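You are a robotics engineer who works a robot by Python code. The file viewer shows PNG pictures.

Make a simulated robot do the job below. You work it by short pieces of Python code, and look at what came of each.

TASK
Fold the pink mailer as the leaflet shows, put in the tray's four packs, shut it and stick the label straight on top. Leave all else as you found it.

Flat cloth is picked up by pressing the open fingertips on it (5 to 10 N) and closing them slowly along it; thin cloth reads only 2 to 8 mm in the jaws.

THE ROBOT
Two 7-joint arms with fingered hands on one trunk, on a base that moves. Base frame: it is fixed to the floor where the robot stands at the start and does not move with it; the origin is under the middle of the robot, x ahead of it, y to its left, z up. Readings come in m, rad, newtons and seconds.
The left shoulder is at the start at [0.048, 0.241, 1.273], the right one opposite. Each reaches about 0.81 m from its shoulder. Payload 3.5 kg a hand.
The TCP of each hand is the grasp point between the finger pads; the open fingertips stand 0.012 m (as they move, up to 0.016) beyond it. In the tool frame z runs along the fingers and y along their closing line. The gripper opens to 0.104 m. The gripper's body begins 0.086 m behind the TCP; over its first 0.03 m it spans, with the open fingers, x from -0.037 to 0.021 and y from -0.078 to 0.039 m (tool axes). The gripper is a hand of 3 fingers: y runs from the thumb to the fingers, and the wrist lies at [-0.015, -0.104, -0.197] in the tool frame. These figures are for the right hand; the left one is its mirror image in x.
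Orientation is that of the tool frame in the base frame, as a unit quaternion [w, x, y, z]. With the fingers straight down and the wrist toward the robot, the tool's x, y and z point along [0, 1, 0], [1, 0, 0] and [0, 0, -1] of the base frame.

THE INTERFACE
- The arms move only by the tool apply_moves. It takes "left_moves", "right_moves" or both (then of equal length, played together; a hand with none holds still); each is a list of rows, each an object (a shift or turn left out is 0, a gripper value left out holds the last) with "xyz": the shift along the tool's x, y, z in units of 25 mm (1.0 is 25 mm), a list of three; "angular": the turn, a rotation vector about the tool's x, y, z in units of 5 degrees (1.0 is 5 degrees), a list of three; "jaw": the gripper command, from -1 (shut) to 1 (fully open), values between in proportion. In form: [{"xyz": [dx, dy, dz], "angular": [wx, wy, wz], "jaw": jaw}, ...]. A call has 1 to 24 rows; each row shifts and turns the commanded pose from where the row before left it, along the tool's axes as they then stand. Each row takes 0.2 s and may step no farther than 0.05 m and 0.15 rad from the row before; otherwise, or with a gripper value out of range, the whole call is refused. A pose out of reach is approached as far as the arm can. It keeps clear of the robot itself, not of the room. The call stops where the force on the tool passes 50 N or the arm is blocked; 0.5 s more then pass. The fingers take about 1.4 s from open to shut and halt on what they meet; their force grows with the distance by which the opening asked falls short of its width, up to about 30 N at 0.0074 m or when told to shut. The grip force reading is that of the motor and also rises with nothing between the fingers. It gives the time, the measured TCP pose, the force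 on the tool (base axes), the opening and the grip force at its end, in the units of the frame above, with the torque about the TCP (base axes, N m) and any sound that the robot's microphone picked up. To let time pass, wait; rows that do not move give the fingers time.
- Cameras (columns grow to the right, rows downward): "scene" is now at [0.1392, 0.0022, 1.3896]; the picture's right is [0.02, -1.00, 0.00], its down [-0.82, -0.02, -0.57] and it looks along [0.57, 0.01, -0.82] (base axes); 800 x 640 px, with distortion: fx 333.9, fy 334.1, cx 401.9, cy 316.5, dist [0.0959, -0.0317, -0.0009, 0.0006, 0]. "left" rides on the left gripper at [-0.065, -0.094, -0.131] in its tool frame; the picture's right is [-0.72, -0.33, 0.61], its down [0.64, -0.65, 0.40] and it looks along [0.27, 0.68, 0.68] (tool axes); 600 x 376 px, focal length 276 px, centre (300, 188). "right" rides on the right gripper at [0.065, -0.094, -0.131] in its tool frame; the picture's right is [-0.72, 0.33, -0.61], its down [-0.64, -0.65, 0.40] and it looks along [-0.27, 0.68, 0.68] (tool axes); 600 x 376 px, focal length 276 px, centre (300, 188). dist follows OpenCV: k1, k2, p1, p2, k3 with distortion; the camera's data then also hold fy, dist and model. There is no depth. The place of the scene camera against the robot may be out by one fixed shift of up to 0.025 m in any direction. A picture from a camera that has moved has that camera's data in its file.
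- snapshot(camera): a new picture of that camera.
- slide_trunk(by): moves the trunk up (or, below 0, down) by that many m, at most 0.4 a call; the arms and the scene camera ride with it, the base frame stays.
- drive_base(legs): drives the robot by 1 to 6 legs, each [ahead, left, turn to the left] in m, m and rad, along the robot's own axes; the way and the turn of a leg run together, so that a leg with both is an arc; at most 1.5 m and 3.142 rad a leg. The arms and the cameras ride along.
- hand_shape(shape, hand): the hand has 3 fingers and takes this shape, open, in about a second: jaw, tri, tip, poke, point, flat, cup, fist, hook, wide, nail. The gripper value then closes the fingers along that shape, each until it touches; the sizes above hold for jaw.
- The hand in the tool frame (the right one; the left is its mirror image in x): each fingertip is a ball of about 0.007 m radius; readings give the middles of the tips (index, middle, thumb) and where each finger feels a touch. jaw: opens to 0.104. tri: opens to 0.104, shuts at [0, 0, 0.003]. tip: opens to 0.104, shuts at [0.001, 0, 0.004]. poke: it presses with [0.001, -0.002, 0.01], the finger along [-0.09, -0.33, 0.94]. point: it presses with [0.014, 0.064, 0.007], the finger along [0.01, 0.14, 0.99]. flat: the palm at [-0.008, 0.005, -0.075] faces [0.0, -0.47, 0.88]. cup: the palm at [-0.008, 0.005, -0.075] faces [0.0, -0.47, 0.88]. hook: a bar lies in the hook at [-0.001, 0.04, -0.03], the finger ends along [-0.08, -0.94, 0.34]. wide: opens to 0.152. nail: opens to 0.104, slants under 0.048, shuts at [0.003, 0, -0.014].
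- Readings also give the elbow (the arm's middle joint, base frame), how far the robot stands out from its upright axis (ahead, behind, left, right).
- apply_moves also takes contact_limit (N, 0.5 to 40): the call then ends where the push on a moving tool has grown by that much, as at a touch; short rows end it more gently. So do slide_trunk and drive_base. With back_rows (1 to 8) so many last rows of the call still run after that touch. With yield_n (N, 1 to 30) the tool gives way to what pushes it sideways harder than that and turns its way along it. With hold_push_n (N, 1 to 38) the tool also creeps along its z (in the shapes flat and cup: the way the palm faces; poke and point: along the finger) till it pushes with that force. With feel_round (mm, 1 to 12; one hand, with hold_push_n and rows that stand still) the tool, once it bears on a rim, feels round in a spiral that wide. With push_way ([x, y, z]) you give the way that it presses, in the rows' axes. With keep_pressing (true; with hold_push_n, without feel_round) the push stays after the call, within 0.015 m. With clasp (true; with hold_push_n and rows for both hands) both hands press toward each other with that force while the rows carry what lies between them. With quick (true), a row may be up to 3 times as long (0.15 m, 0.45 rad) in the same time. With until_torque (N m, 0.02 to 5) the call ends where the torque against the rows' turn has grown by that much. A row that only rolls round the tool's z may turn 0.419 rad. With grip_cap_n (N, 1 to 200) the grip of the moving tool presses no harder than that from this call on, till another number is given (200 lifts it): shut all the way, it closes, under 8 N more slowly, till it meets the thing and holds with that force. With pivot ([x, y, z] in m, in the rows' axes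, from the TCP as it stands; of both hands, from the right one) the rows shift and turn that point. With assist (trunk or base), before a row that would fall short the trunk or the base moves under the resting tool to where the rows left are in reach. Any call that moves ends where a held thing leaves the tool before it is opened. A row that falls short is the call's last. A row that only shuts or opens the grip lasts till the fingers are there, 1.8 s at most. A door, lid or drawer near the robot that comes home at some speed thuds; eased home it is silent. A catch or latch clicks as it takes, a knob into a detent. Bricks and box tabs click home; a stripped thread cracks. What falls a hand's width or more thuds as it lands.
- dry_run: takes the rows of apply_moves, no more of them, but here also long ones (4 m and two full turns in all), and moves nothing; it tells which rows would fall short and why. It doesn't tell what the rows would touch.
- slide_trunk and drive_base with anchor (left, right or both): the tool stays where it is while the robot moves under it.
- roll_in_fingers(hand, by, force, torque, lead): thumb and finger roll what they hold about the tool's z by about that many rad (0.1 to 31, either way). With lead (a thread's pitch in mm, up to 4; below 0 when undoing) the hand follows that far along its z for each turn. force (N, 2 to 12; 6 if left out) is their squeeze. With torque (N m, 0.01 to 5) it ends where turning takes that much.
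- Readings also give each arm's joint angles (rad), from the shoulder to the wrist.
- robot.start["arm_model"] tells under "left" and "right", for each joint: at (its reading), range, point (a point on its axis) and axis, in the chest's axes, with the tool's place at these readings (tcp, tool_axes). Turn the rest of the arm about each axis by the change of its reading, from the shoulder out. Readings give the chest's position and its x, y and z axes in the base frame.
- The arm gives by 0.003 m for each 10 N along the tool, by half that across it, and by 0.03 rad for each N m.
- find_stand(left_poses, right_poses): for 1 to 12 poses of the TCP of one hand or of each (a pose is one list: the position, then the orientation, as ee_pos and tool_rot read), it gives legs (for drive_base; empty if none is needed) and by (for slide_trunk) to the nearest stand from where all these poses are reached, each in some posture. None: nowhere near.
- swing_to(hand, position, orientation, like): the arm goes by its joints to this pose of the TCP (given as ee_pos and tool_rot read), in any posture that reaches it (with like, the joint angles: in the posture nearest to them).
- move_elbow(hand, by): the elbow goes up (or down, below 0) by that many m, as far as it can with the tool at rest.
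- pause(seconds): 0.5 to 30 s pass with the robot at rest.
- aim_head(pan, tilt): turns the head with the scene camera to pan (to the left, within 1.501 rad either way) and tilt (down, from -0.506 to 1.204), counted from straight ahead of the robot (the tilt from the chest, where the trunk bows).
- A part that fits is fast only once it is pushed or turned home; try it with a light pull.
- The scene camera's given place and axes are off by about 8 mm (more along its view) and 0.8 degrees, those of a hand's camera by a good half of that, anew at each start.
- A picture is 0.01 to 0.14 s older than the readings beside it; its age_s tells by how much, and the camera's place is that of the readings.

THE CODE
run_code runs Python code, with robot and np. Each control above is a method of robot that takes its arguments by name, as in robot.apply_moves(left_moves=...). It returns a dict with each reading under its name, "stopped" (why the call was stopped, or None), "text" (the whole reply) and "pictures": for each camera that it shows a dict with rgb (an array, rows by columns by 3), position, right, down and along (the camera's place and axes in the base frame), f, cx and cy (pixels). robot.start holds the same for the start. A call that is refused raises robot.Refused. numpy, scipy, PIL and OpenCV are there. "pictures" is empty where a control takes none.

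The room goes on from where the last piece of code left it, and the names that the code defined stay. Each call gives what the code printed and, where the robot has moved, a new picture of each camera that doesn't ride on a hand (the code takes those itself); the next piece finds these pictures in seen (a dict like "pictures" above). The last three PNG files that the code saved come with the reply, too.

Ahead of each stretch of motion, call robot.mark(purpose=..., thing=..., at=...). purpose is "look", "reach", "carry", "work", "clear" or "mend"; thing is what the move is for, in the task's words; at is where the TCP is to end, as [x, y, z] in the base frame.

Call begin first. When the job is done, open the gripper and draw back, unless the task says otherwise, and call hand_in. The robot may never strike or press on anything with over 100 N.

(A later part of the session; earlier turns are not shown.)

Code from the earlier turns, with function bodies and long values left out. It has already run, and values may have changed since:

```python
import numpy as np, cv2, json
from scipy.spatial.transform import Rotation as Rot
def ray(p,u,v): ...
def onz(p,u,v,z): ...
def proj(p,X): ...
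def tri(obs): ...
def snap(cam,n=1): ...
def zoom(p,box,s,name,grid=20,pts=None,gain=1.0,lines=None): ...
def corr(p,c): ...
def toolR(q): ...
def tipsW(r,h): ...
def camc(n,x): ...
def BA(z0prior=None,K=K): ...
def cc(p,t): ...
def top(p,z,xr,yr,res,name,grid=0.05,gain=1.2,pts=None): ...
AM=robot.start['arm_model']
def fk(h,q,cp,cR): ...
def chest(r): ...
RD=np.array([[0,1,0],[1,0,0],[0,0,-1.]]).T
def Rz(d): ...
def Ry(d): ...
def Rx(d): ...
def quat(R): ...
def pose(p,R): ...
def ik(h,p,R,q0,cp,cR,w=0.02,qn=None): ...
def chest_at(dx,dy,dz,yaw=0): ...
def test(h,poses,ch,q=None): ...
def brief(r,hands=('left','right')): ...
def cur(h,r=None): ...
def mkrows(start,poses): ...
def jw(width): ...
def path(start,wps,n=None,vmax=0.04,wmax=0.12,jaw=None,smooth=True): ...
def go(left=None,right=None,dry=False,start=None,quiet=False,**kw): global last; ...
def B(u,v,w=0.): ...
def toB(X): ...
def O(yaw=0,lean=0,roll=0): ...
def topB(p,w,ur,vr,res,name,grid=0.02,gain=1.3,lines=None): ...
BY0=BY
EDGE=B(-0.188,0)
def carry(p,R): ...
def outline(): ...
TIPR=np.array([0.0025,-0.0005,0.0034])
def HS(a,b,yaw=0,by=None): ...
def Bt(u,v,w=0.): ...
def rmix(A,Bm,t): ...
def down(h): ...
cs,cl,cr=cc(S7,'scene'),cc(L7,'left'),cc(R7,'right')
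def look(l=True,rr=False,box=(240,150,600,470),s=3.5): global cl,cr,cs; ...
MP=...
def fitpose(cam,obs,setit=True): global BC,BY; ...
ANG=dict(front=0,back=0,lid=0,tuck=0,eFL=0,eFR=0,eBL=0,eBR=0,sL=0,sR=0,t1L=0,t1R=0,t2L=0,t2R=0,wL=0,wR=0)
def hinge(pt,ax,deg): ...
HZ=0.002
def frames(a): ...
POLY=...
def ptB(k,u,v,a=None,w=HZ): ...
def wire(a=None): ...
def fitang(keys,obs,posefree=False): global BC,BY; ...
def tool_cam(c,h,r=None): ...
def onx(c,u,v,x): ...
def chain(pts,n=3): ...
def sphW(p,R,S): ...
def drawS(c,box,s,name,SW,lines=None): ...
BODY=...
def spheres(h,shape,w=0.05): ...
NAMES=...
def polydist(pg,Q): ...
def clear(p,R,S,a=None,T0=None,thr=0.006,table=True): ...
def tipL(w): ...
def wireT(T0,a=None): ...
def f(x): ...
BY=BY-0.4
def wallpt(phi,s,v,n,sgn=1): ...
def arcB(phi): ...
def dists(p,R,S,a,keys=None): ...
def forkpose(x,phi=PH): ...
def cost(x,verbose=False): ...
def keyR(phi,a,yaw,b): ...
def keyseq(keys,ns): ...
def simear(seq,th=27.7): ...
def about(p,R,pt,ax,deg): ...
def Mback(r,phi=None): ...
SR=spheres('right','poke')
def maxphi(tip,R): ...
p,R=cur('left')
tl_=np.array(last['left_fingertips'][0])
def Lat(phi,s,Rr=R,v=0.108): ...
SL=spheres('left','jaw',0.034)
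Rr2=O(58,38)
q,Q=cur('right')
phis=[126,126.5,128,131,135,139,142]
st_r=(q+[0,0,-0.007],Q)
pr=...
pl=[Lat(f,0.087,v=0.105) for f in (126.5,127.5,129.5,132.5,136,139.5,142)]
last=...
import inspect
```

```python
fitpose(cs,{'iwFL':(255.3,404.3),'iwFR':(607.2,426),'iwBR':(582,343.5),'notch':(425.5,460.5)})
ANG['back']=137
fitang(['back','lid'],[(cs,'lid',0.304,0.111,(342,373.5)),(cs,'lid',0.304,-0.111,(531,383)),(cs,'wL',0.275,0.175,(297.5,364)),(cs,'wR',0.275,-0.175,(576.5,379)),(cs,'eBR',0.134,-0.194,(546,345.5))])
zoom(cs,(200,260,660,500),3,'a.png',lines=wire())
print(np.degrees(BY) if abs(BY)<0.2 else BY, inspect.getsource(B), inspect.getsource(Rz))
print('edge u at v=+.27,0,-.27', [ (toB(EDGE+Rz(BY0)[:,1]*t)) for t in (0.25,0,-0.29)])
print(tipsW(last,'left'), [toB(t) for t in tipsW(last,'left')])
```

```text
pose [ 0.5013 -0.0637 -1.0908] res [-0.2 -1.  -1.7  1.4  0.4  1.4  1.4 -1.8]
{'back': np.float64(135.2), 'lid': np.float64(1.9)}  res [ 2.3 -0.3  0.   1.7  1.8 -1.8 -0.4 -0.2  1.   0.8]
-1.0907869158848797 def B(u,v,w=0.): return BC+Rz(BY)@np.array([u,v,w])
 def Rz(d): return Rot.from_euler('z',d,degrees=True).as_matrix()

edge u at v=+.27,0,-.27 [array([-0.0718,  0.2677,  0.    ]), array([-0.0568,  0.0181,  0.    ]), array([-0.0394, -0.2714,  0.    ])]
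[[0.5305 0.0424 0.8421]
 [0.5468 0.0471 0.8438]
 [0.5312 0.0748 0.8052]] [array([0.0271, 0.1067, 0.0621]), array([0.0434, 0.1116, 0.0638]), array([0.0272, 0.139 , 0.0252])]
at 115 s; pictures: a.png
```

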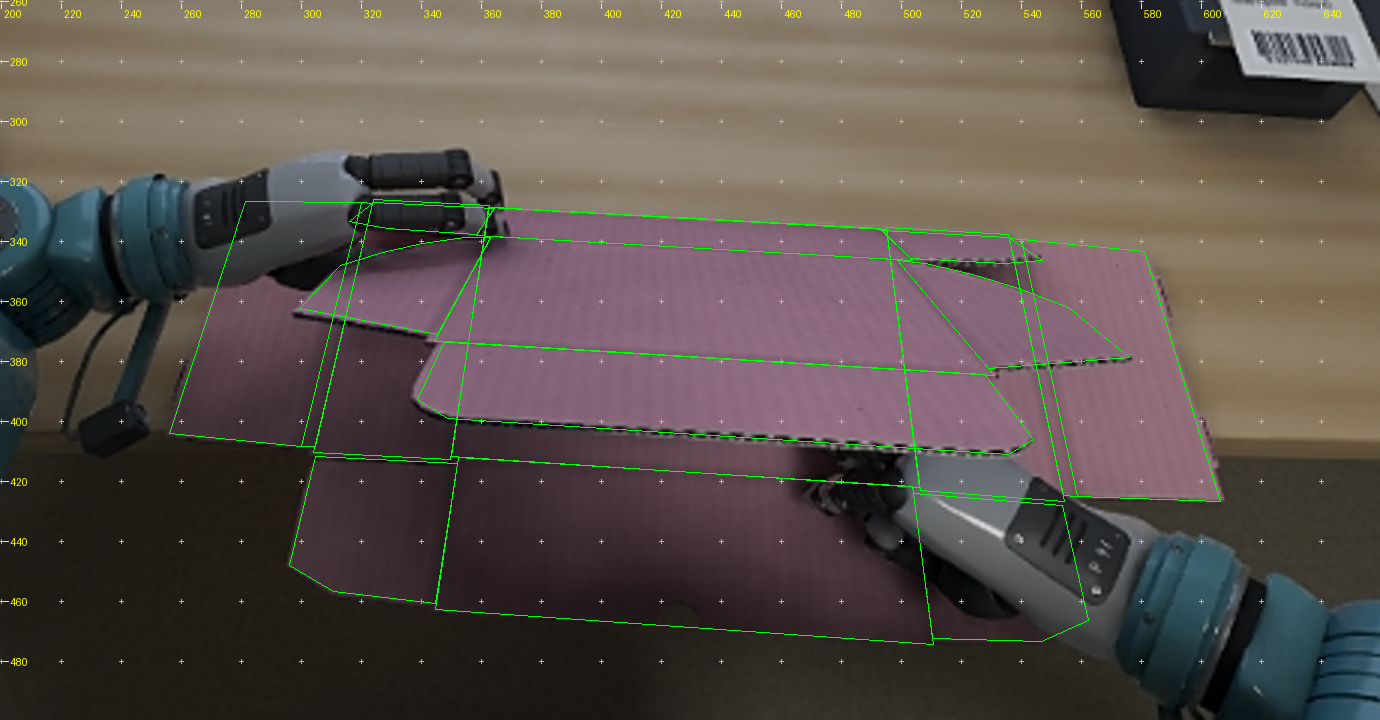

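```python
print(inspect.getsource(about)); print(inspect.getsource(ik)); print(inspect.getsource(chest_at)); print(NAMES); print(BODY)
pL,RL=cur('left')
ax=Rz(BY)[:,1]; hp=B(0.0787,0,0.002)
S=spheres('left','jaw',0.034)
ps=[]
for d in (0,10,20,30,40,50,56):
    p,R=about(pL,RL,hp,ax,d)
    a=dict(ANG); a['back']=max(135-d,85); a['lid']=0
    print(d,np.round(toB(p),3),clear(p,R,S,a))
    ps.append((str(d),p,R))
test('left',ps,chest(last),q=last['left_joint angles'])
print([ (j['range']) for j in robot.start['arm_model']['left']['joints']] if 'joints' in robot.start['arm_model']['left'] else robot.start['arm_model']['left'])
```

```text
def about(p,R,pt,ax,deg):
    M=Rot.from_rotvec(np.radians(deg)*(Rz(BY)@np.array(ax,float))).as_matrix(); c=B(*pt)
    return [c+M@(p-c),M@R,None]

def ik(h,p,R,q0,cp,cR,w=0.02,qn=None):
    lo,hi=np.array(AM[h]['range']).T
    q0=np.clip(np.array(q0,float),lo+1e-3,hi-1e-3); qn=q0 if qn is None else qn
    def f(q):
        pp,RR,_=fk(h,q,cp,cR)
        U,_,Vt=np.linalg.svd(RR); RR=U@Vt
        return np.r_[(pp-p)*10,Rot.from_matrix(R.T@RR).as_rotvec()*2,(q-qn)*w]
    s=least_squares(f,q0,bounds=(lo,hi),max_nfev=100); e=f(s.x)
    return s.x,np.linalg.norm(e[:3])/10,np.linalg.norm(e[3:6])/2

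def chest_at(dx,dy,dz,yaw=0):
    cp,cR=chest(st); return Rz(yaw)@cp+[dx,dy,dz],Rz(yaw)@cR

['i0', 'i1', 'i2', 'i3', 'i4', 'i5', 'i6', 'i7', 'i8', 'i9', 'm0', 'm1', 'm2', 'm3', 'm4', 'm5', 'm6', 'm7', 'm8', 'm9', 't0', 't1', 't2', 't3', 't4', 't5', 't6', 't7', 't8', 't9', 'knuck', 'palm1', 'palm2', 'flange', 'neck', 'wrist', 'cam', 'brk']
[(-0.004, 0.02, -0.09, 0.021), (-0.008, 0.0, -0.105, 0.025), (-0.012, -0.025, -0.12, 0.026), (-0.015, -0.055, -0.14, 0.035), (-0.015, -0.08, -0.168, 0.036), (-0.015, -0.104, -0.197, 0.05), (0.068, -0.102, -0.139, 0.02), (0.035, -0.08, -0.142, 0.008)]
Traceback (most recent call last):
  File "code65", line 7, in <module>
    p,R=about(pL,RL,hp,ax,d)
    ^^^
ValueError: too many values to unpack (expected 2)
at 115 s; pictures: none, as the robot has not moved
```

```python
ps=[]
for d in (0,10,20,30,40,50,56):
    p,R,_=about(pL,RL,(0.0787,0,0.002),(0,1,0),d)
    a=dict(ANG); a['back']=max(135-d,85); a['lid']=0
    print(d,np.round(toB(p),3),clear(p,R,S,a))
    ps.append((str(d),p,R))
test('left',ps,chest(last),q=last['left_joint angles'])
print(AM['left']['range'],AM['right']['range'])
for phi in (100,90,80):
    print(phi, np.degrees(Rot.from_matrix(keyR(phi,42,-6,-56).T@about(pL,RL,(0.0787,0,0.002),(0,1,0),135-phi)[1]).magnitude()))
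print(Rz(-BY)@RL)
```

```text
0 [0.029 0.126 0.046] back:i0_[3] lid:i0_[-2] wL:i0_[-1]
10 [0.037 0.126 0.054] back:i0_[3] lid:i0_[-2] wL:i0_[-1]
20 [0.047 0.126 0.061] back:i0_[3] lid:i0_[-2] wL:i0_[-1]
30 [0.058 0.126 0.066] back:i0_[3] lid:i0_[-2] wL:i0_[-1]
40 [0.069 0.126 0.068] back:i0_[3] lid:i0_[-2] wL:i0_[-1]
50 [0.081 0.126 0.069] back:i0_[3] lid:i0_[-2] wL:i0_[-1]
56 [0.088 0.126 0.068] eBL:t4+[2]
0          ep 0.000 er 0.00 [ 0.24  0.23 -0.07  1.49  1.81 -1.3  -1.65] elbow [0.21 0.28 0.89] wrist [0.49 0.28 0.86]
10         ep 0.000 er 0.00 [ 0.29  0.26 -0.1   1.48  1.77 -1.28 -1.43] elbow [0.22 0.28 0.9 ] wrist [0.5  0.28 0.88]
20         ep 0.000 er 0.00 [ 0.36  0.28 -0.14  1.45  1.75 -1.27 -1.22] elbow [0.24 0.29 0.9 ] wrist [0.52 0.28 0.89]
30         ep 0.000 er 0.00 [ 0.44  0.29 -0.17  1.39  1.73 -1.28 -1.04] elbow [0.26 0.29 0.91] wrist [0.54 0.28 0.9 ]
40         ep 0.000 er 0.00 [ 0.52  0.29 -0.21  1.3   1.71 -1.31 -0.87] elbow [0.28 0.29 0.92] wrist [0.56 0.28 0.91]
50         ep 0.000 er 0.00 [ 0.61  0.28 -0.24  1.18  1.7  -1.34 -0.73] elbow [0.31 0.29 0.93] wrist [0.59 0.28 0.91]
56         ep 0.000 er 0.00 [ 0.66  0.27 -0.26  1.09  1.7  -1.37 -0.66] elbow [0.32 0.28 0.94] wrist [0.6  0.28 0.91]
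[[-1.15192, 2.96706], [-0.40143, 2.56563], [-2.56563, 2.56563], [0.03491, 2.51327], [-2.86234, 2.86234], [-2.00713, 2.00713], [-3.00197, 3.00197]] [[-1.15192, 2.96706], [-0.40143, 2.56563], [-2.56563, 2.56563], [0.03491, 2.51327], [-2.86234, 2.86234], [-2.00713, 2.00713], [-3.00197, 3.00197]]
100 10.21561592366298
90 10.21561592366298
80 10.215615923662984
[[ 0.9581  0.1015  0.2679]
 [ 0.2737 -0.6008 -0.7511]
 [ 0.0847  0.7929 -0.6034]]
at 115 s; pictures: none, as the robot has not moved
```

```python
ps=[about(pL,RL,(0.0787,0,0.002),(0,1,0),d) for d in (3,9,16,23,30,37,44,50,53)]
robot.mark(purpose='work',thing='back wall of the pink mailer',at=[float(v) for v in ps[-1][0]])
r=go(left=ps)
print(r['left_touch'])
look(True,False,box=(200,130,660,500),s=3)
```

```text
t 117.7 stopped: None
left [0.5879 0.0606 0.8483] [0.337, 0.844, 0.28, -0.309] F [-0.1, 0.6, -0.1] M [0.02, -0.01, 0.01] w 0.0339 gf 0.0 q [0.628, 0.283, -0.257, 1.152, 1.702, -1.354, -0.695]
  * left joints allow a turn about the tool's z of [0.524, -2.967]
Traceback (most recent call last):
  File "code67", line 4, in <module>
    print(r['left_touch'])
          ~^^^^^^^^^^^^^^
KeyError: 'left_touch'
at 118 s; pictures: scene
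```

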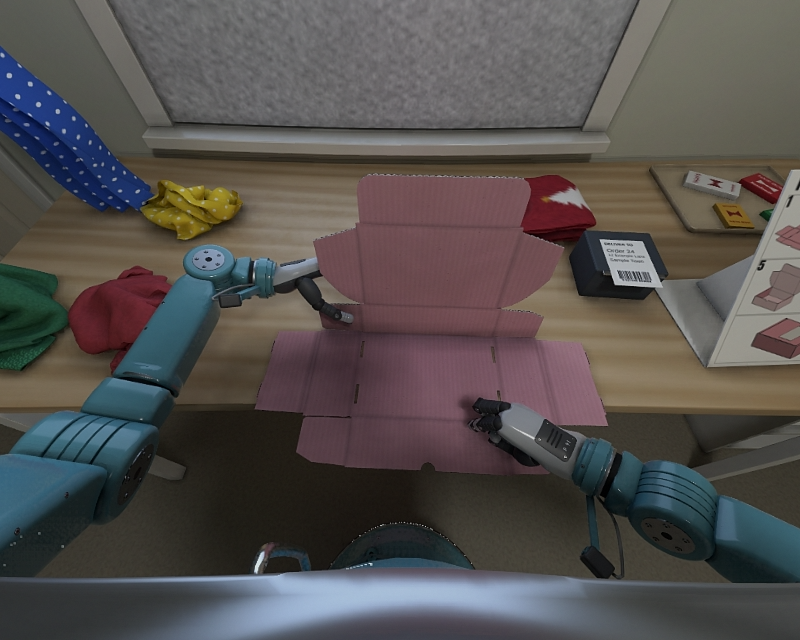

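```python
look(True,True,box=(230,150,630,490),s=3.5)
```

```text
at 118 s; pictures: a.png, b.png, c.png
```

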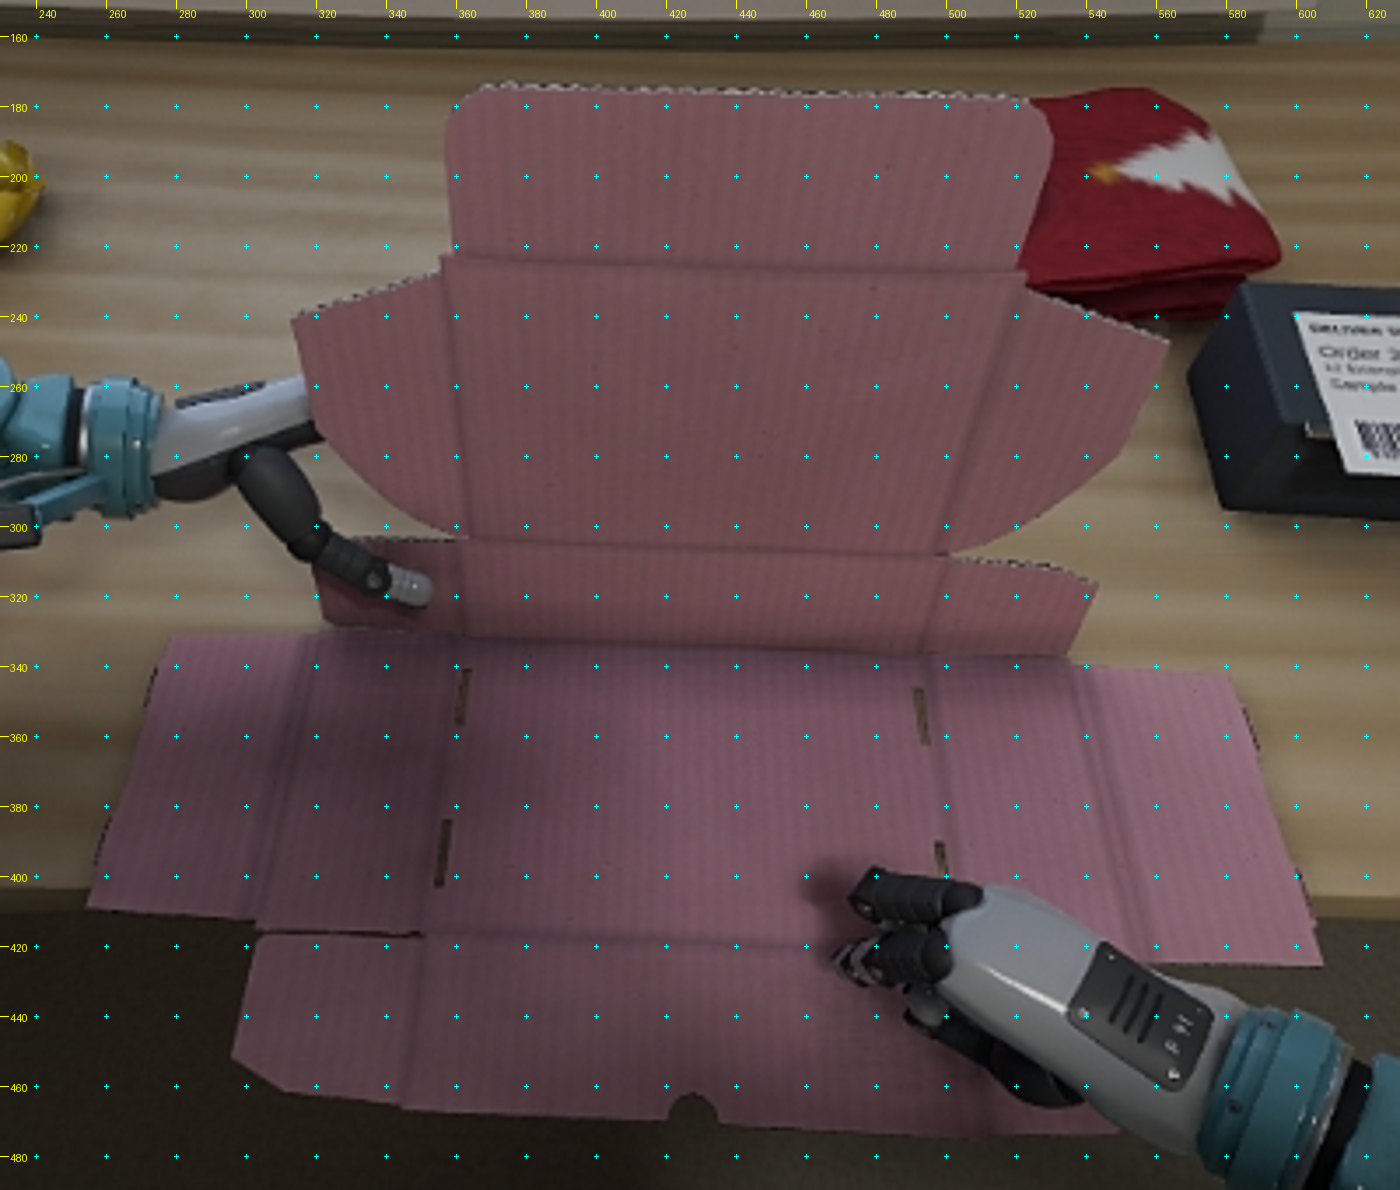

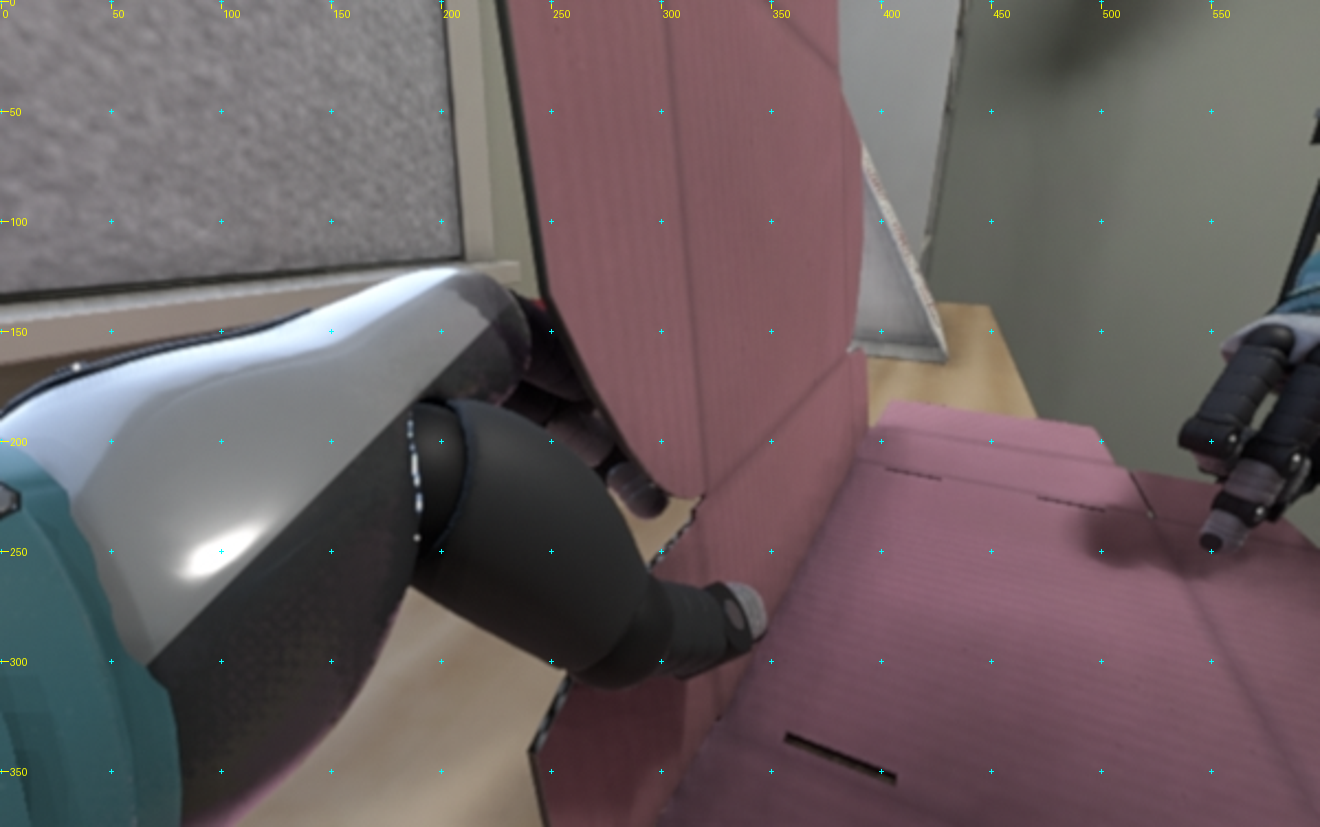

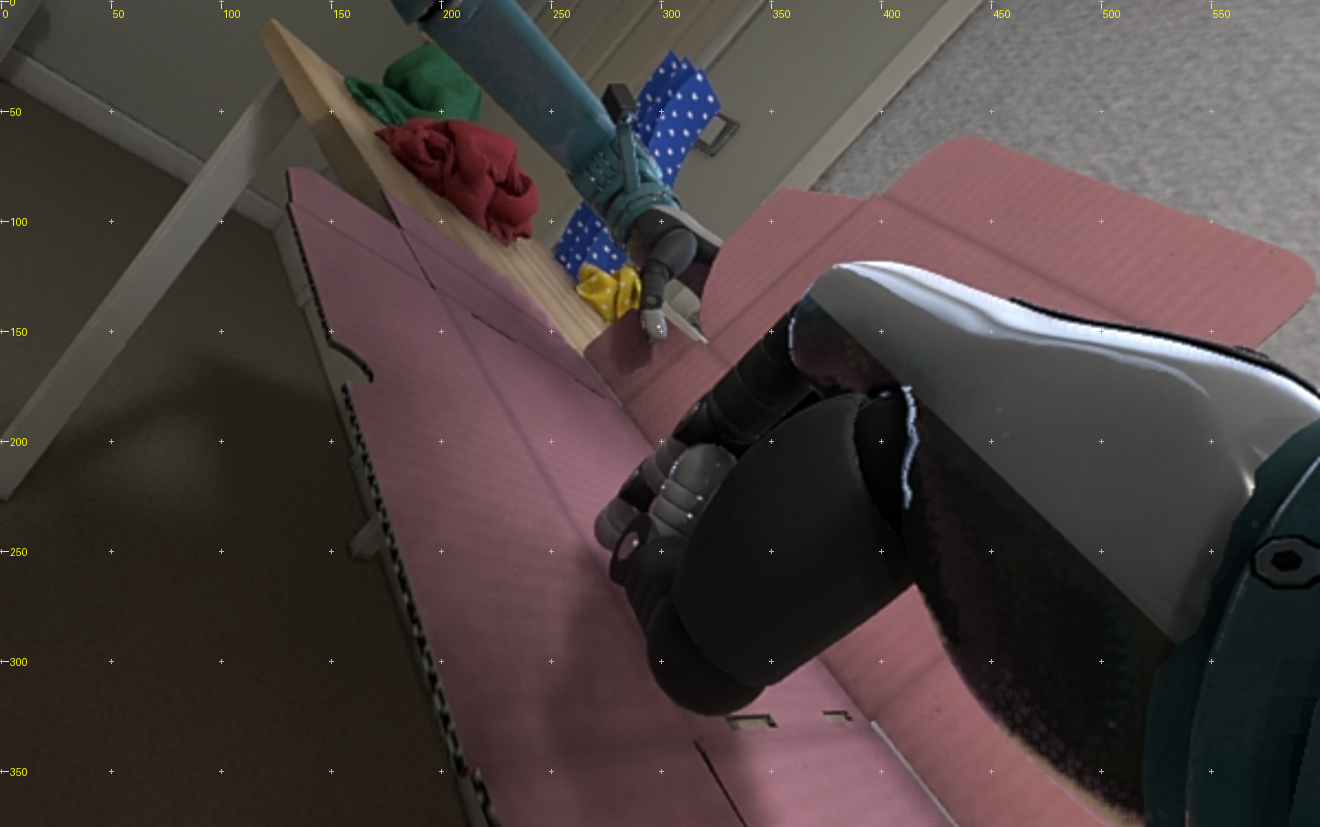

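```python
fitpose(cs,{'iwFL':(254.3,408.7),'iwFR':(607.5,425.5),'iwBR':(581.5,342.5),'iwBL':(278,330.5),'slotBL':(361.6,348.6),'slotFL':(356.3,393.3),'slotBR':(492.8,354.2),'notch':(427.5,462)})
ANG['back']=85
fitang(['back','lid'],[(cs,'lid',0.304,0.111,(356,222.5)),(cs,'lid',0.304,-0.111,(522,227)),(cs,'wL',0.275,0.175,(312.7,240)),(cs,'wR',0.275,-0.175,(563.5,247)),(cs,'back',0.1505,-0.114,(500,308.5)),(cs,'back',0.1505,0.114,(362,303.5))])
zoom(cs,(230,150,630,490),3.5,'a.png',lines=wire())
p,R=cur('left'); print(clear(p,R,spheres('left','jaw',0.034),thr=0.012))
print('edge', [ np.round(toB(EDGE+Rz(BY0)[:,1]*t),3) for t in (0.25,0,-0.29)])
```

```text
pose [ 0.4981 -0.0628 -0.071 ] res [-1.2 -0.8 -0.9  1.6 -0.   3.1  0.5 -1.7  0.5 -1.   0.4 -0.4  0.7 -0.2  0.1 -0.5]
{'back': np.float64(81.9), 'lid': np.float64(-0.8)}  res [ 1.5  0.4  0.1  0.8  1.6 -0.7 -0.2  0.2 -2.1  0.5  1.2  0.4]
back:i0_[6] lid:i0_[3] eBL:t4+[3] wL:i0_[5]
edge [array([-0.064,  0.268,  0.   ]), array([-0.053,  0.018,  0.   ]), array([-0.041, -0.271,  0.   ])]
at 118 s; pictures: a.png
```

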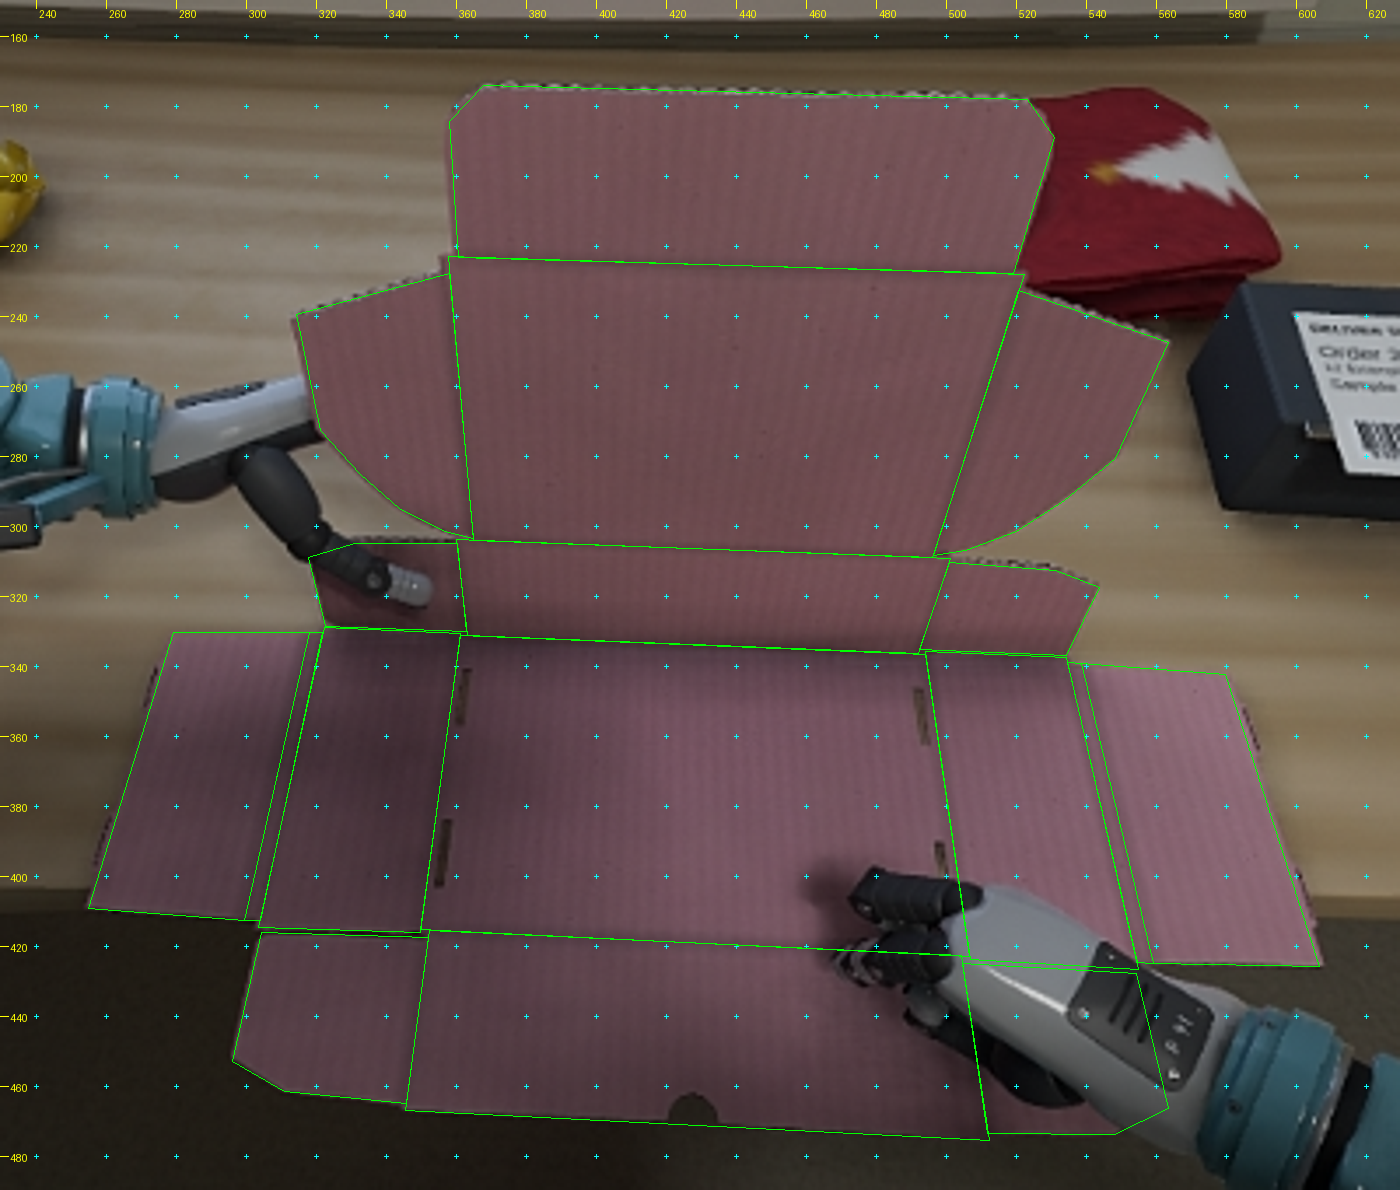

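```python
ANG['back']=82; ANG['lid']=0
print(HZ)
def hh(pa,Ra,Sa,pb,Rb,Sb):
    A=sphW(pa,Ra,Sa); Bb=sphW(pb,Rb,Sb)
    D=np.linalg.norm(A[:,None,:3]-Bb[None,:,:3],axis=2)-A[:,None,3]-Bb[None,:,3]
    i,j=np.unravel_index(D.argmin(),D.shape); return '%s-%s %.0f'%(NAMES[i],NAMES[j],D[i,j]*1000)
wH=0.07
RH=O(-90,0); pH=B(0.008,0.06,0.0125); SH=spheres('left','jaw',wH)
for ph in (0,120,135,145,150):
    a=dict(ANG); a['front']=ph; print(ph,clear(pH,RH,SH,a,thr=0.012))
test('left',[('hold',pH,RH)],chest(last),q=last['left_joint angles'])
for roll in (0,10,20):
    test('left',[('hold roll %d'%roll,pH,Rz(BY)@Ry(-roll)@Rz(-90)@RD)],chest(last),q=last['left_joint angles'])
wN=0.045; thN=np.array([0.002,-(0.007+wN/2),-0.0145]); SN=spheres('right','nail',wN)
def Rfront(ph,yaw=50,v=-0.075,s=0.062,n=-0.0095):
    lean=np.interp(ph,[0,60,140],[28,25,8]); R=O(yaw,lean)
    return [wallpt(ph,s,v,n,-1)-R@thN,R,None]
ps=[]
for ph in (0,20,45,70,90,110,125,140,148):
    p,R,_=Rfront(ph); a=dict(ANG); a['front']=ph
    print(ph,np.round(p,3),clear(p,R,SN,a),'|',hh(pH,RH,SH,p,R,SN)); ps.append((str(ph),p,R))
test('right',ps,chest(last),q=last['right_joint angles'])
```

```text
0.002
0 floor:i0+[0] TABLE:i0[2]
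120 floor:i0+[0] TABLE:i0[2]
135 floor:i0+[0] TABLE:i0[2]
145 floor:i0+[0] front:i6+[12] TABLE:i0[2]
150 floor:i0+[0] front:i5+[9] TABLE:i0[2]
hold       ep 0.000 er 0.00 [ 0.65  0.3  -0.76  1.7   1.03 -1.4  -0.78] elbow [0.31 0.28 0.93] wrist [0.52 0.1  0.99]
hold roll 0 ep 0.000 er 0.00 [ 0.65  0.3  -0.76  1.7   1.03 -1.4  -0.78] elbow [0.31 0.28 0.93] wrist [0.52 0.1  0.99]
hold roll 10 ep 0.000 er 0.00 [ 0.56  0.33 -0.75  1.84  0.87 -1.32 -0.81] elbow [0.29 0.29 0.92] wrist [0.49 0.1  0.99]
hold roll 20 ep 0.000 er 0.00 [ 0.46  0.34 -0.74  1.95  0.71 -1.23 -0.86] elbow [0.26 0.29 0.91] wrist [0.45 0.1  0.98]
0 [ 0.38  -0.114  0.774] front:t4_[-7] | i6-i5 90
20 [ 0.38  -0.114  0.795] front:t4_[-2] | i6-i3 89
45 [ 0.391 -0.114  0.819] front:t0_[-0] | i7-i3 81
70 [ 0.412 -0.114  0.835] front:t0_[0] | i8-i3 65
90 [ 0.432 -0.114  0.84 ] front:t0_[-0] | i8-i3 47
110 [ 0.454 -0.114  0.837] front:t0_[-0] | knuck-i6 31
125 [ 0.469 -0.115  0.83 ] front:t0_[-0] | i7-i3 22
140 [ 0.482 -0.115  0.819] front:t0_[0] | i6-i3 17
148 [ 0.488 -0.115  0.813] front:t0_[0] | m6-i3 14
0          ep 0.000 er 0.00 [-0.37  0.68 -0.51  2.26  0.43 -0.33 -0.21] elbow [ 0.08 -0.46  0.96] wrist [ 0.27 -0.27  0.9 ]
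20         ep 0.000 er 0.00 [-0.39  0.67 -0.47  2.34  0.41 -0.43 -0.18] elbow [ 0.08 -0.46  0.96] wrist [ 0.27 -0.26  0.92]
45         ep 0.000 er 0.00 [-0.34  0.67 -0.44  2.42  0.42 -0.57 -0.14] elbow [ 0.09 -0.46  0.95] wrist [ 0.29 -0.26  0.95]
70         ep 0.000 er 0.00 [-0.22  0.65 -0.44  2.46  0.46 -0.75 -0.09] elbow [ 0.11 -0.45  0.94] wrist [ 0.31 -0.26  0.98]
90         ep 0.000 er 0.00 [-0.08  0.61 -0.46  2.44  0.49 -0.93 -0.06] elbow [ 0.15 -0.44  0.93] wrist [ 0.34 -0.25  0.99]
110        ep 0.000 er 0.00 [ 0.06  0.57 -0.49  2.38  0.53 -1.06 -0.04] elbow [ 0.18 -0.43  0.92] wrist [ 0.37 -0.24  1.  ]
125        ep 0.000 er 0.00 [ 0.14  0.55 -0.51  2.32  0.55 -1.13 -0.04] elbow [ 0.2  -0.42  0.92] wrist [ 0.39 -0.23  1.  ]
140        ep 0.000 er 0.00 [ 0.21  0.52 -0.53  2.24  0.56 -1.18 -0.05] elbow [ 0.22 -0.41  0.91] wrist [ 0.41 -0.23  1.  ]
148        ep 0.000 er 0.00 [ 0.22  0.51 -0.54  2.21  0.57 -1.16 -0.07] elbow [ 0.22 -0.41  0.91] wrist [ 0.42 -0.23  0.99]
at 118 s; pictures: none, as the robot has not moved
```

```python
def chest_rel(ahead=0,left=0,dz=0,r=None):
    r=r or last; cp,cR=chest(r); hd=r['robot x, y, heading'][2]
    return cp+Rz(np.degrees(hd))@np.array([ahead,left,0])+[0,0,dz],cR
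def O2(yaw,tilt,lean=0): return Rz(BY)@Ry(-tilt)@Rz(yaw)@Ry(-lean)@RD
ch=chest_rel(-0.08)
for wN in (0.035,0.045):
  thN=np.array([0.002,-(0.007+wN/2),-0.0145]); SN=spheres('right','nail',wN)
  for yaw,tilt,lean in [(30,0,35),(30,15,20),(30,35,0),(40,20,15),(40,35,0),(20,0,35),(45,30,10)]:
    R=O2(yaw,tilt,lean); p=wallpt(0,0.062,-0.07,-0.0095,-1)-R@thN
    print(wN,yaw,tilt,lean,clear(p,R,SN,thr=0.01),'|',clear(p,R,SN[23:],thr=0.01,table=False),end=' ')
    test('right',[('',p,R)],ch,q=last['right_joint angles'])
```

```text
0.035 30 0 35 front:t0_[-0] | front:i1_[2]            ep 0.000 er 0.00 [-0.38  0.26 -0.33  2.12  0.29 -0.29 -0.26] elbow [-0.03 -0.35  0.91] wrist [ 0.22 -0.23  0.88]
0.035 30 15 20 front:t0_[-0] | front:i1_[2]            ep 0.000 er 0.00 [-0.41  0.17 -0.33  2.14  0.13 -0.34 -0.31] elbow [-0.04 -0.33  0.91] wrist [ 0.21 -0.22  0.88]
0.035 30 35 0 front:t0_[-0] | front:i1_[3]            ep 0.000 er 0.00 [-0.47 -0.01 -0.31  2.15 -0.07 -0.35 -0.43] elbow [-0.06 -0.27  0.92] wrist [ 0.2  -0.19  0.89]
0.035 40 20 15 front:t4_[-1] | front:i1_[-1]            ep 0.000 er 0.00 [-0.33  0.34 -0.41  2.16  0.14 -0.4  -0.3 ] elbow [-0.01 -0.37  0.91] wrist [ 0.22 -0.23  0.89]
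0.035 40 35 0 front:t0_[-0] | front:i1_[0]            ep 0.000 er 0.00 [-0.4   0.15 -0.39  2.17 -0.09 -0.44 -0.39] elbow [-0.04 -0.32  0.91] wrist [ 0.21 -0.2   0.89]
0.035 20 0 35 front:t0_[-0] | front:i1_[4]            ep 0.000 er 0.00 [-0.48  0.02 -0.26  2.12  0.18 -0.27 -0.32] elbow [-0.06 -0.28  0.92] wrist [ 0.2  -0.21  0.88]
0.035 45 30 10 front:t4_[-1] | front:i1_[-1]            ep 0.000 er 0.00 [-0.34  0.34 -0.43  2.14  0.11 -0.33 -0.42] elbow [-0.02 -0.37  0.91] wrist [ 0.22 -0.22  0.88]
0.045 30 0 35 front:t0_[-0] | front:i1_[1]            ep 0.000 er 0.00 [-0.37  0.26 -0.34  2.12  0.28 -0.3  -0.25] elbow [-0.03 -0.35  0.91] wrist [ 0.22 -0.23  0.88]
0.045 30 15 20 front:t0_[-0] | front:i1_[1]            ep 0.000 er 0.00 [-0.4   0.17 -0.33  2.15  0.12 -0.36 -0.3 ] elbow [-0.04 -0.32  0.91] wrist [ 0.22 -0.21  0.89]
0.045 30 35 0 front:t0_[-0] | front:i1_[1]            ep 0.000 er 0.00 [-0.46 -0.02 -0.32  2.15 -0.09 -0.36 -0.42] elbow [-0.06 -0.27  0.92] wrist [ 0.21 -0.18  0.89]
0.045 40 20 15 front:t4_[-2] | front:i1_[-2]            ep 0.000 er 0.00 [-0.31  0.33 -0.42  2.16  0.13 -0.42 -0.29] elbow [-0.01 -0.37  0.91] wrist [ 0.23 -0.22  0.89]
0.045 40 35 0 front:t4_[-1] | front:i1_[-1]            ep 0.000 er 0.00 [-0.39  0.15 -0.4   2.17 -0.1  -0.45 -0.38] elbow [-0.04 -0.32  0.91] wrist [ 0.21 -0.19  0.9 ]
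0.045 20 0 35 front:t0_[-0] | front:i1_[3]            ep 0.000 er 0.00 [-0.47  0.02 -0.26  2.13  0.16 -0.29 -0.31] elbow [-0.06 -0.28  0.92] wrist [ 0.21 -0.21  0.88]
0.045 45 30 10 front:t4_[-2] | front:i1_[-2]            ep 0.000 er 0.00 [-0.33  0.33 -0.43  2.15  0.1  -0.34 -0.42] elbow [-0.02 -0.37  0.91] wrist [ 0.22 -0.22  0.89]
at 118 s; pictures: none, as the robot has not moved
```

```python
def sweep(h,ps,shape,w,a=None,thr=0.006,other=None):
    for i,q in enumerate(ps):
        ww=w if (len(q)<3 or q[2] is None) else (q[2]+1)*0.052
        S=spheres(h,shape,ww); aa=a(i) if callable(a) else a
        print(i,np.round(toB(q[0]),3),clear(q[0],q[1],S,aa,thr=thr),('| '+hh(*other,q[0],q[1],S)) if other else '')
pL,RL=cur('left')
wp=[(pL+Rz(BY)@[0,0.05,0.008],RL),(pL+Rz(BY)@[-0.002,0.105,0.018],rmix(RL,RH,0.2)),(B(0.085,0.25,0.095),rmix(RL,RH,0.45))]
psL=path((pL,RL),wp,vmax=0.03)
for i,q in enumerate(psL): q[2]=jw(min(0.07,0.046+0.012*i))
sweep('left',psL,'jaw',0.05,thr=0.01)
go(left=psL,dry=True)
```

```text
0 [0.09  0.138 0.071] lid:i0_[7] eBL:t3+[8] wL:i0_[6] 
1 [0.09  0.168 0.075] wL:i0_[10] 
2 [0.089 0.196 0.08 ]  
3 [0.088 0.225 0.086]  
4 [0.087 0.237 0.09 ]  
5 [0.086 0.246 0.093]  
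6 [0.085 0.25  0.095]  
every row is in reach
left fingertips at the last pose, as now bent (base frame): [[0.585, 0.163, 0.882], [0.6, 0.167, 0.875], [0.572, 0.208, 0.865]]
at 118 s; pictures: scene
```

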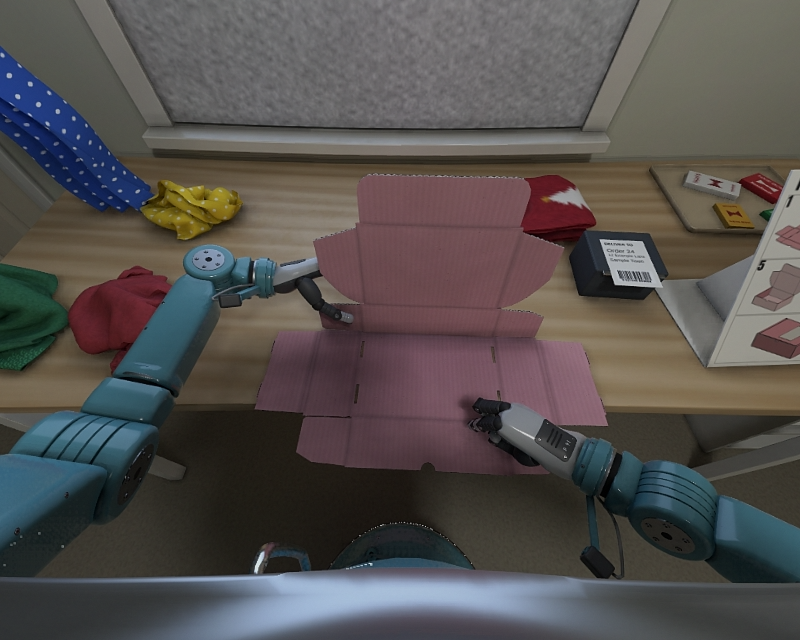

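```python
robot.mark(purpose='clear',thing='back wall of the pink mailer',at=[float(v) for v in psL[-1][0]])
go(left=psL,quiet=True)
robot.mark(purpose='reach',thing='front wall of the pink mailer',at=[0.37,-0.115,0.775])
last=robot.drive_base(legs=[[-0.08,0,0]]); brief(last)
print(last['robot x, y, heading'],last['chest position'])
look(False,False,box=(230,120,630,460),s=3.5)
```

```text
t 121.2 stopped: None
left [0.5027 0.1856 0.8738] [0.194, 0.951, 0.16, -0.178] F [0.1, 0.4, 0.2] M [0.0, 0.02, 0.0] w 0.0711 gf 0.0 q [0.784, 0.517, -0.286, 1.187, 1.642, -1.644, -0.939]
right [ 0.3314 -0.1336  0.8015] [0.095, 0.283, 0.905, 0.304] F [-0.2, -1.0, 1.2] M [0.0, 0.03, -0.01] w 0.0 gf 0.1 q [-0.155, 0.962, -0.681, 2.194, 0.686, -0.003, -0.232]
[0.0138, -0.0431, 0.038] [0.0647, -0.0376, 1.1843]
at 121 s; pictures: scene, a.png
```

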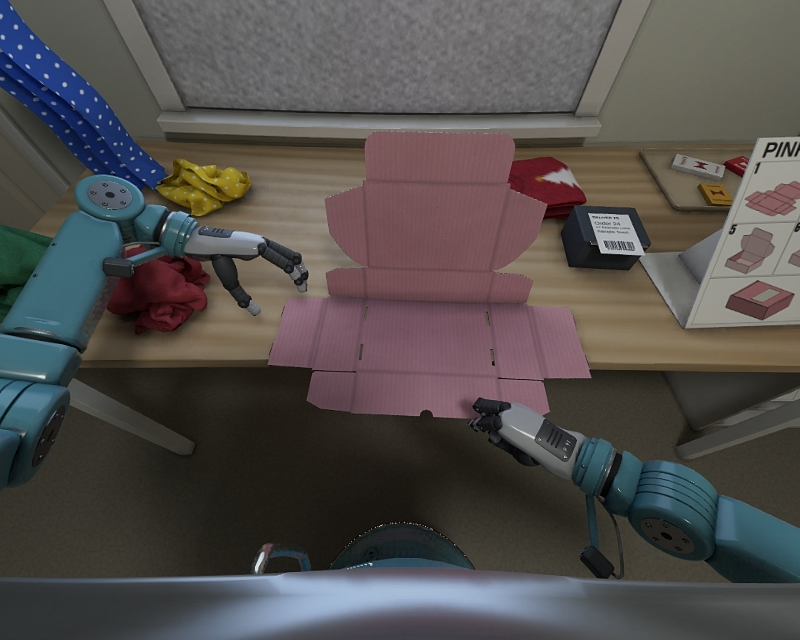

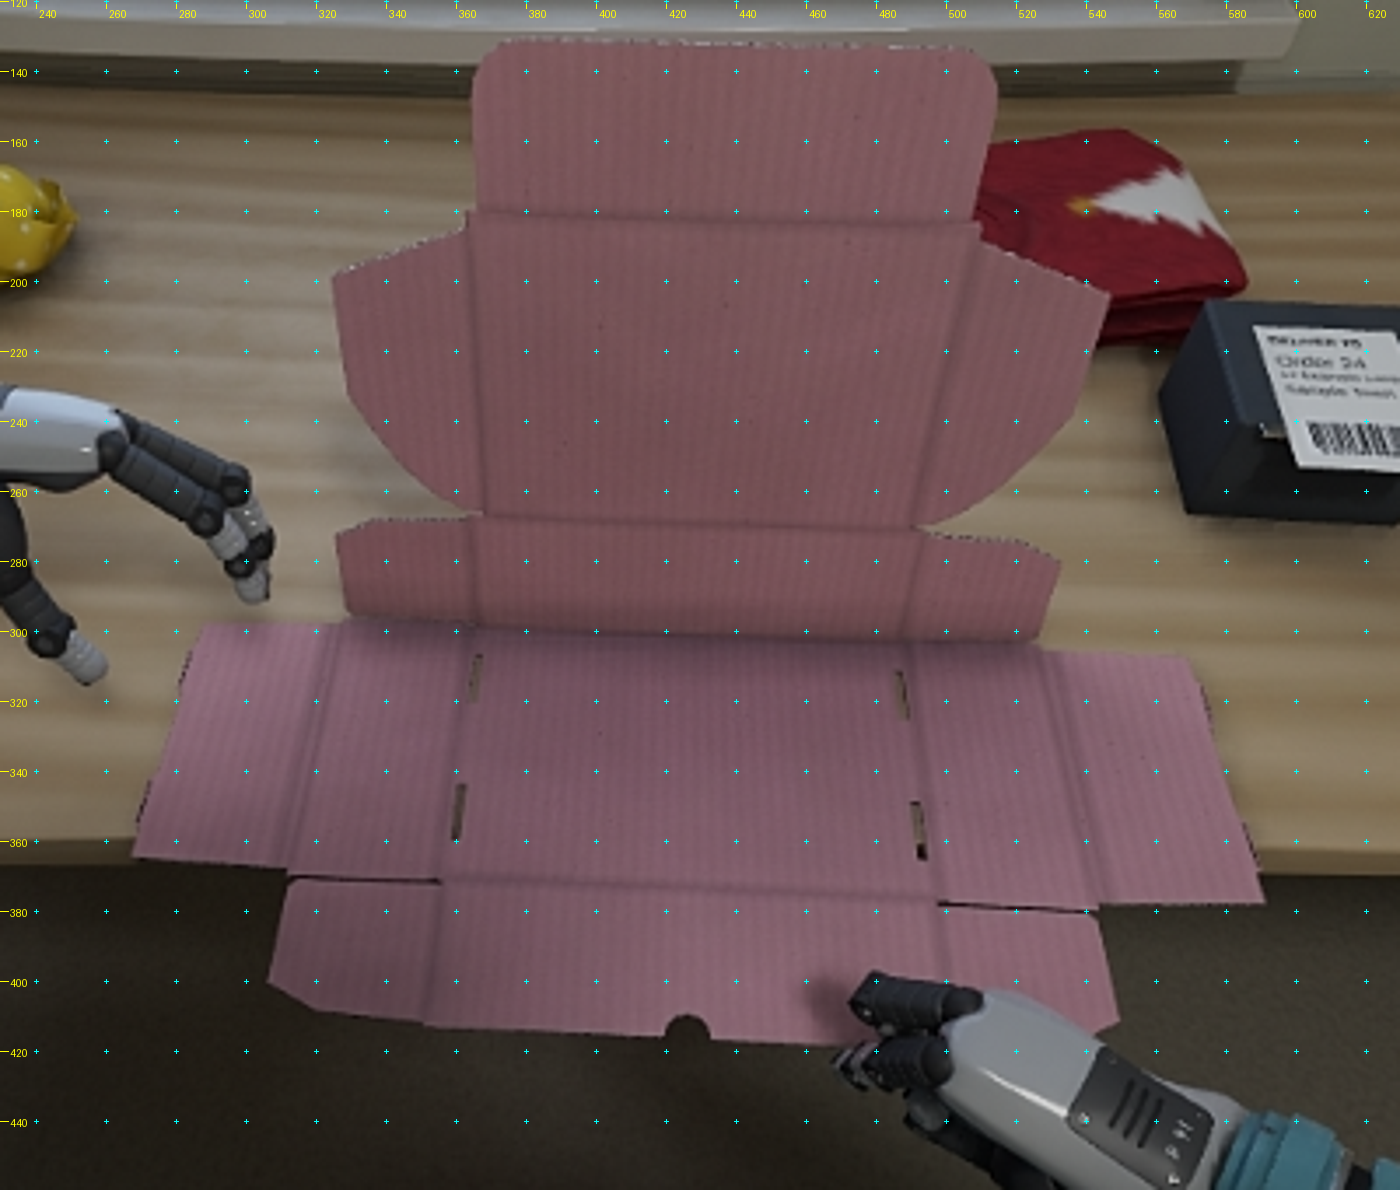

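```python
fitpose(cs,{'iwFL':(267.3,364.5),'iwFR':(591,377.5),'iwBR':(569.5,307.3),'iwBL':(287,297.5),'slotBL':(365.6,313.3),'slotFL':(360.6,351.5),'slotBR':(487.5,318.3),'slotFR':(492,356.8),'notch':(426,409.3)})
fitang(['back','lid'],[(cs,'lid',0.304,0.111,(364,180)),(cs,'lid',0.304,-0.111,(509,183)),(cs,'wL',0.275,0.175,(324.3,198)),(cs,'wR',0.275,-0.175,(546.7,203.7)),(cs,'back',0.1505,-0.114,(491,270.5)),(cs,'back',0.1505,0.114,(366.5,266.5))])
RH=O(-90,0); pH=B(0.008,0.06,0.0125); SH=spheres('left','jaw',0.071)
psL=path(cur('left'),[(B(0.004,0.13,0.06),rmix(cur('left')[1],RH,0.7)),(pH+[0,0.003,0.022],RH),(pH+[0,0,0.004],RH)],vmax=0.035)
sweep('left',psL,'jaw',0.071,thr=0.012)
wN=0.04; thN=np.array([0.002,-(0.007+wN/2),-0.0145]); SN=spheres('right','nail',wN)
def Rfront(ph,v=-0.07,s=0.062,n=-0.0095):
    R=O(np.interp(ph,[0,30,140],[30,32,52]),np.interp(ph,[0,40,140],[35,30,8]))
    return [wallpt(ph,s,v,n,-1)-R@thN,R,None]
p0,R0,_=Rfront(0)
psR=path(cur('right'),[(p0+Rz(BY)@[-0.026,-0.012,-0.001],R0),(p0+[0,0,-0.004],R0)],n=len(psL),vmax=0.02)
for q in psR: q[2]=jw(wN)
sweep('right',psR,'nail',wN,thr=0.012)
go(left=psL,right=psR,dry=True)
ps=[]
for ph in (0,20,45,70,90,110,125,140,148):
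    p,R,_=Rfront(ph); a=dict(ANG); a['front']=ph
    print(ph,np.round(p,3),clear(p,R,SN,a,thr=0.012),'|',hh(pH,RH,SH,p,R,SN)); ps.append((str(ph),p,R))
test('right',ps,chest(last),q=last['right_joint angles'])
```

```text
pose [ 0.4977 -0.0629  0.1927] res [-0.8 -0.8 -1.5  1.7 -0.2  3.1  0.7 -1.8  0.1 -0.2 -0.  -0.7  1.3  0.5  0.  -0.8  0.5 -1. ]
{'back': np.float64(73.3), 'lid': np.float64(1.3)}  res [ 0.2  0.3  0.1  1.   1.  -0.4 -0.6 -0.  -0.2  0.3  0.8  0.2]
0 [0.006 0.234 0.09 ]  
1 [0.005 0.205 0.081]  
2 [0.005 0.176 0.073]  
3 [0.004 0.147 0.065]  
4 [0.005 0.118 0.056]  
5 [0.006 0.089 0.045]  
6 [0.008 0.063 0.032]  
7 [0.008 0.06  0.016] floor:i0+[4] TABLE:i0[6] 
0 [-0.164 -0.07   0.019]  
1 [-0.158 -0.07   0.014]  
2 [-0.153 -0.069  0.008]  
3 [-0.148 -0.069  0.003]  
4 [-0.142 -0.069 -0.002] front:t0_[10] 
5 [-0.133 -0.066 -0.006] front:t0_[5] 
6 [-0.12  -0.06  -0.007] front:t0_[3] 
7 [-0.113 -0.057 -0.008] front:t5+[2] 
every row is in reach
left fingertips at the last pose, as now bent (base frame): [[0.499, -0.045, 0.794], [0.516, -0.045, 0.794], [0.505, 0.041, 0.795]]
right fingertips at the last pose, as now bent (base frame): [[0.385, -0.117, 0.771], [0.362, -0.144, 0.809], [0.358, -0.128, 0.805]]
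0 [ 0.384 -0.12   0.776] front:t0_[-0] | i5-i3 92
20 [ 0.385 -0.119  0.797] front:t0_[-0] | i6-i3 89
45 [ 0.395 -0.117  0.819] front:t0_[-0] | i7-i3 81
70 [ 0.414 -0.115  0.834] front:t0_[0] | i7-i3 64
90 [ 0.433 -0.114  0.839] front:t0_[-0] | i8-i3 48
110 [ 0.453 -0.113  0.836] front:t0_[-0] | i7-i3 32
125 [ 0.468 -0.112  0.829] front:t0_[-0] | i7-i3 21
140 [ 0.48  -0.112  0.819] front:t0_[0] | i6-i3 13
148 [ 0.486 -0.112  0.812] front:t0_[0] | m6-i3 12
0          ep 0.000 er 0.00 [-0.39  0.27 -0.33  2.13  0.29 -0.29 -0.25] elbow [-0.03 -0.35  0.91] wrist [ 0.22 -0.23  0.88]
20         ep 0.000 er 0.00 [-0.37  0.27 -0.32  2.23  0.29 -0.45 -0.23] elbow [-0.03 -0.35  0.91] wrist [ 0.23 -0.23  0.91]
45         ep 0.000 er 0.00 [-0.27  0.3  -0.32  2.3   0.33 -0.67 -0.2 ] elbow [ 0.   -0.36  0.9 ] wrist [ 0.25 -0.24  0.94]
70         ep 0.000 er 0.00 [-0.09  0.34 -0.33  2.31  0.41 -0.91 -0.18] elbow [ 0.06 -0.37  0.9 ] wrist [ 0.29 -0.24  0.97]
90         ep 0.000 er 0.00 [ 0.06  0.35 -0.35  2.25  0.5  -1.06 -0.18] elbow [ 0.1  -0.37  0.89] wrist [ 0.32 -0.24  0.99]
110        ep 0.000 er 0.00 [ 0.21  0.36 -0.37  2.15  0.58 -1.16 -0.21] elbow [ 0.14 -0.37  0.9 ] wrist [ 0.36 -0.23  1.  ]
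125        ep 0.000 er 0.00 [ 0.3   0.35 -0.4   2.06  0.63 -1.21 -0.24] elbow [ 0.17 -0.37  0.9 ] wrist [ 0.39 -0.23  1.  ]
140        ep 0.000 er 0.00 [ 0.38  0.34 -0.43  1.96  0.67 -1.25 -0.29] elbow [ 0.19 -0.36  0.91] wrist [ 0.41 -0.22  1.  ]
148        ep 0.000 er 0.00 [ 0.39  0.34 -0.43  1.93  0.68 -1.23 -0.31] elbow [ 0.19 -0.36  0.91] wrist [ 0.42 -0.22  0.99]
at 121 s; pictures: scene
```

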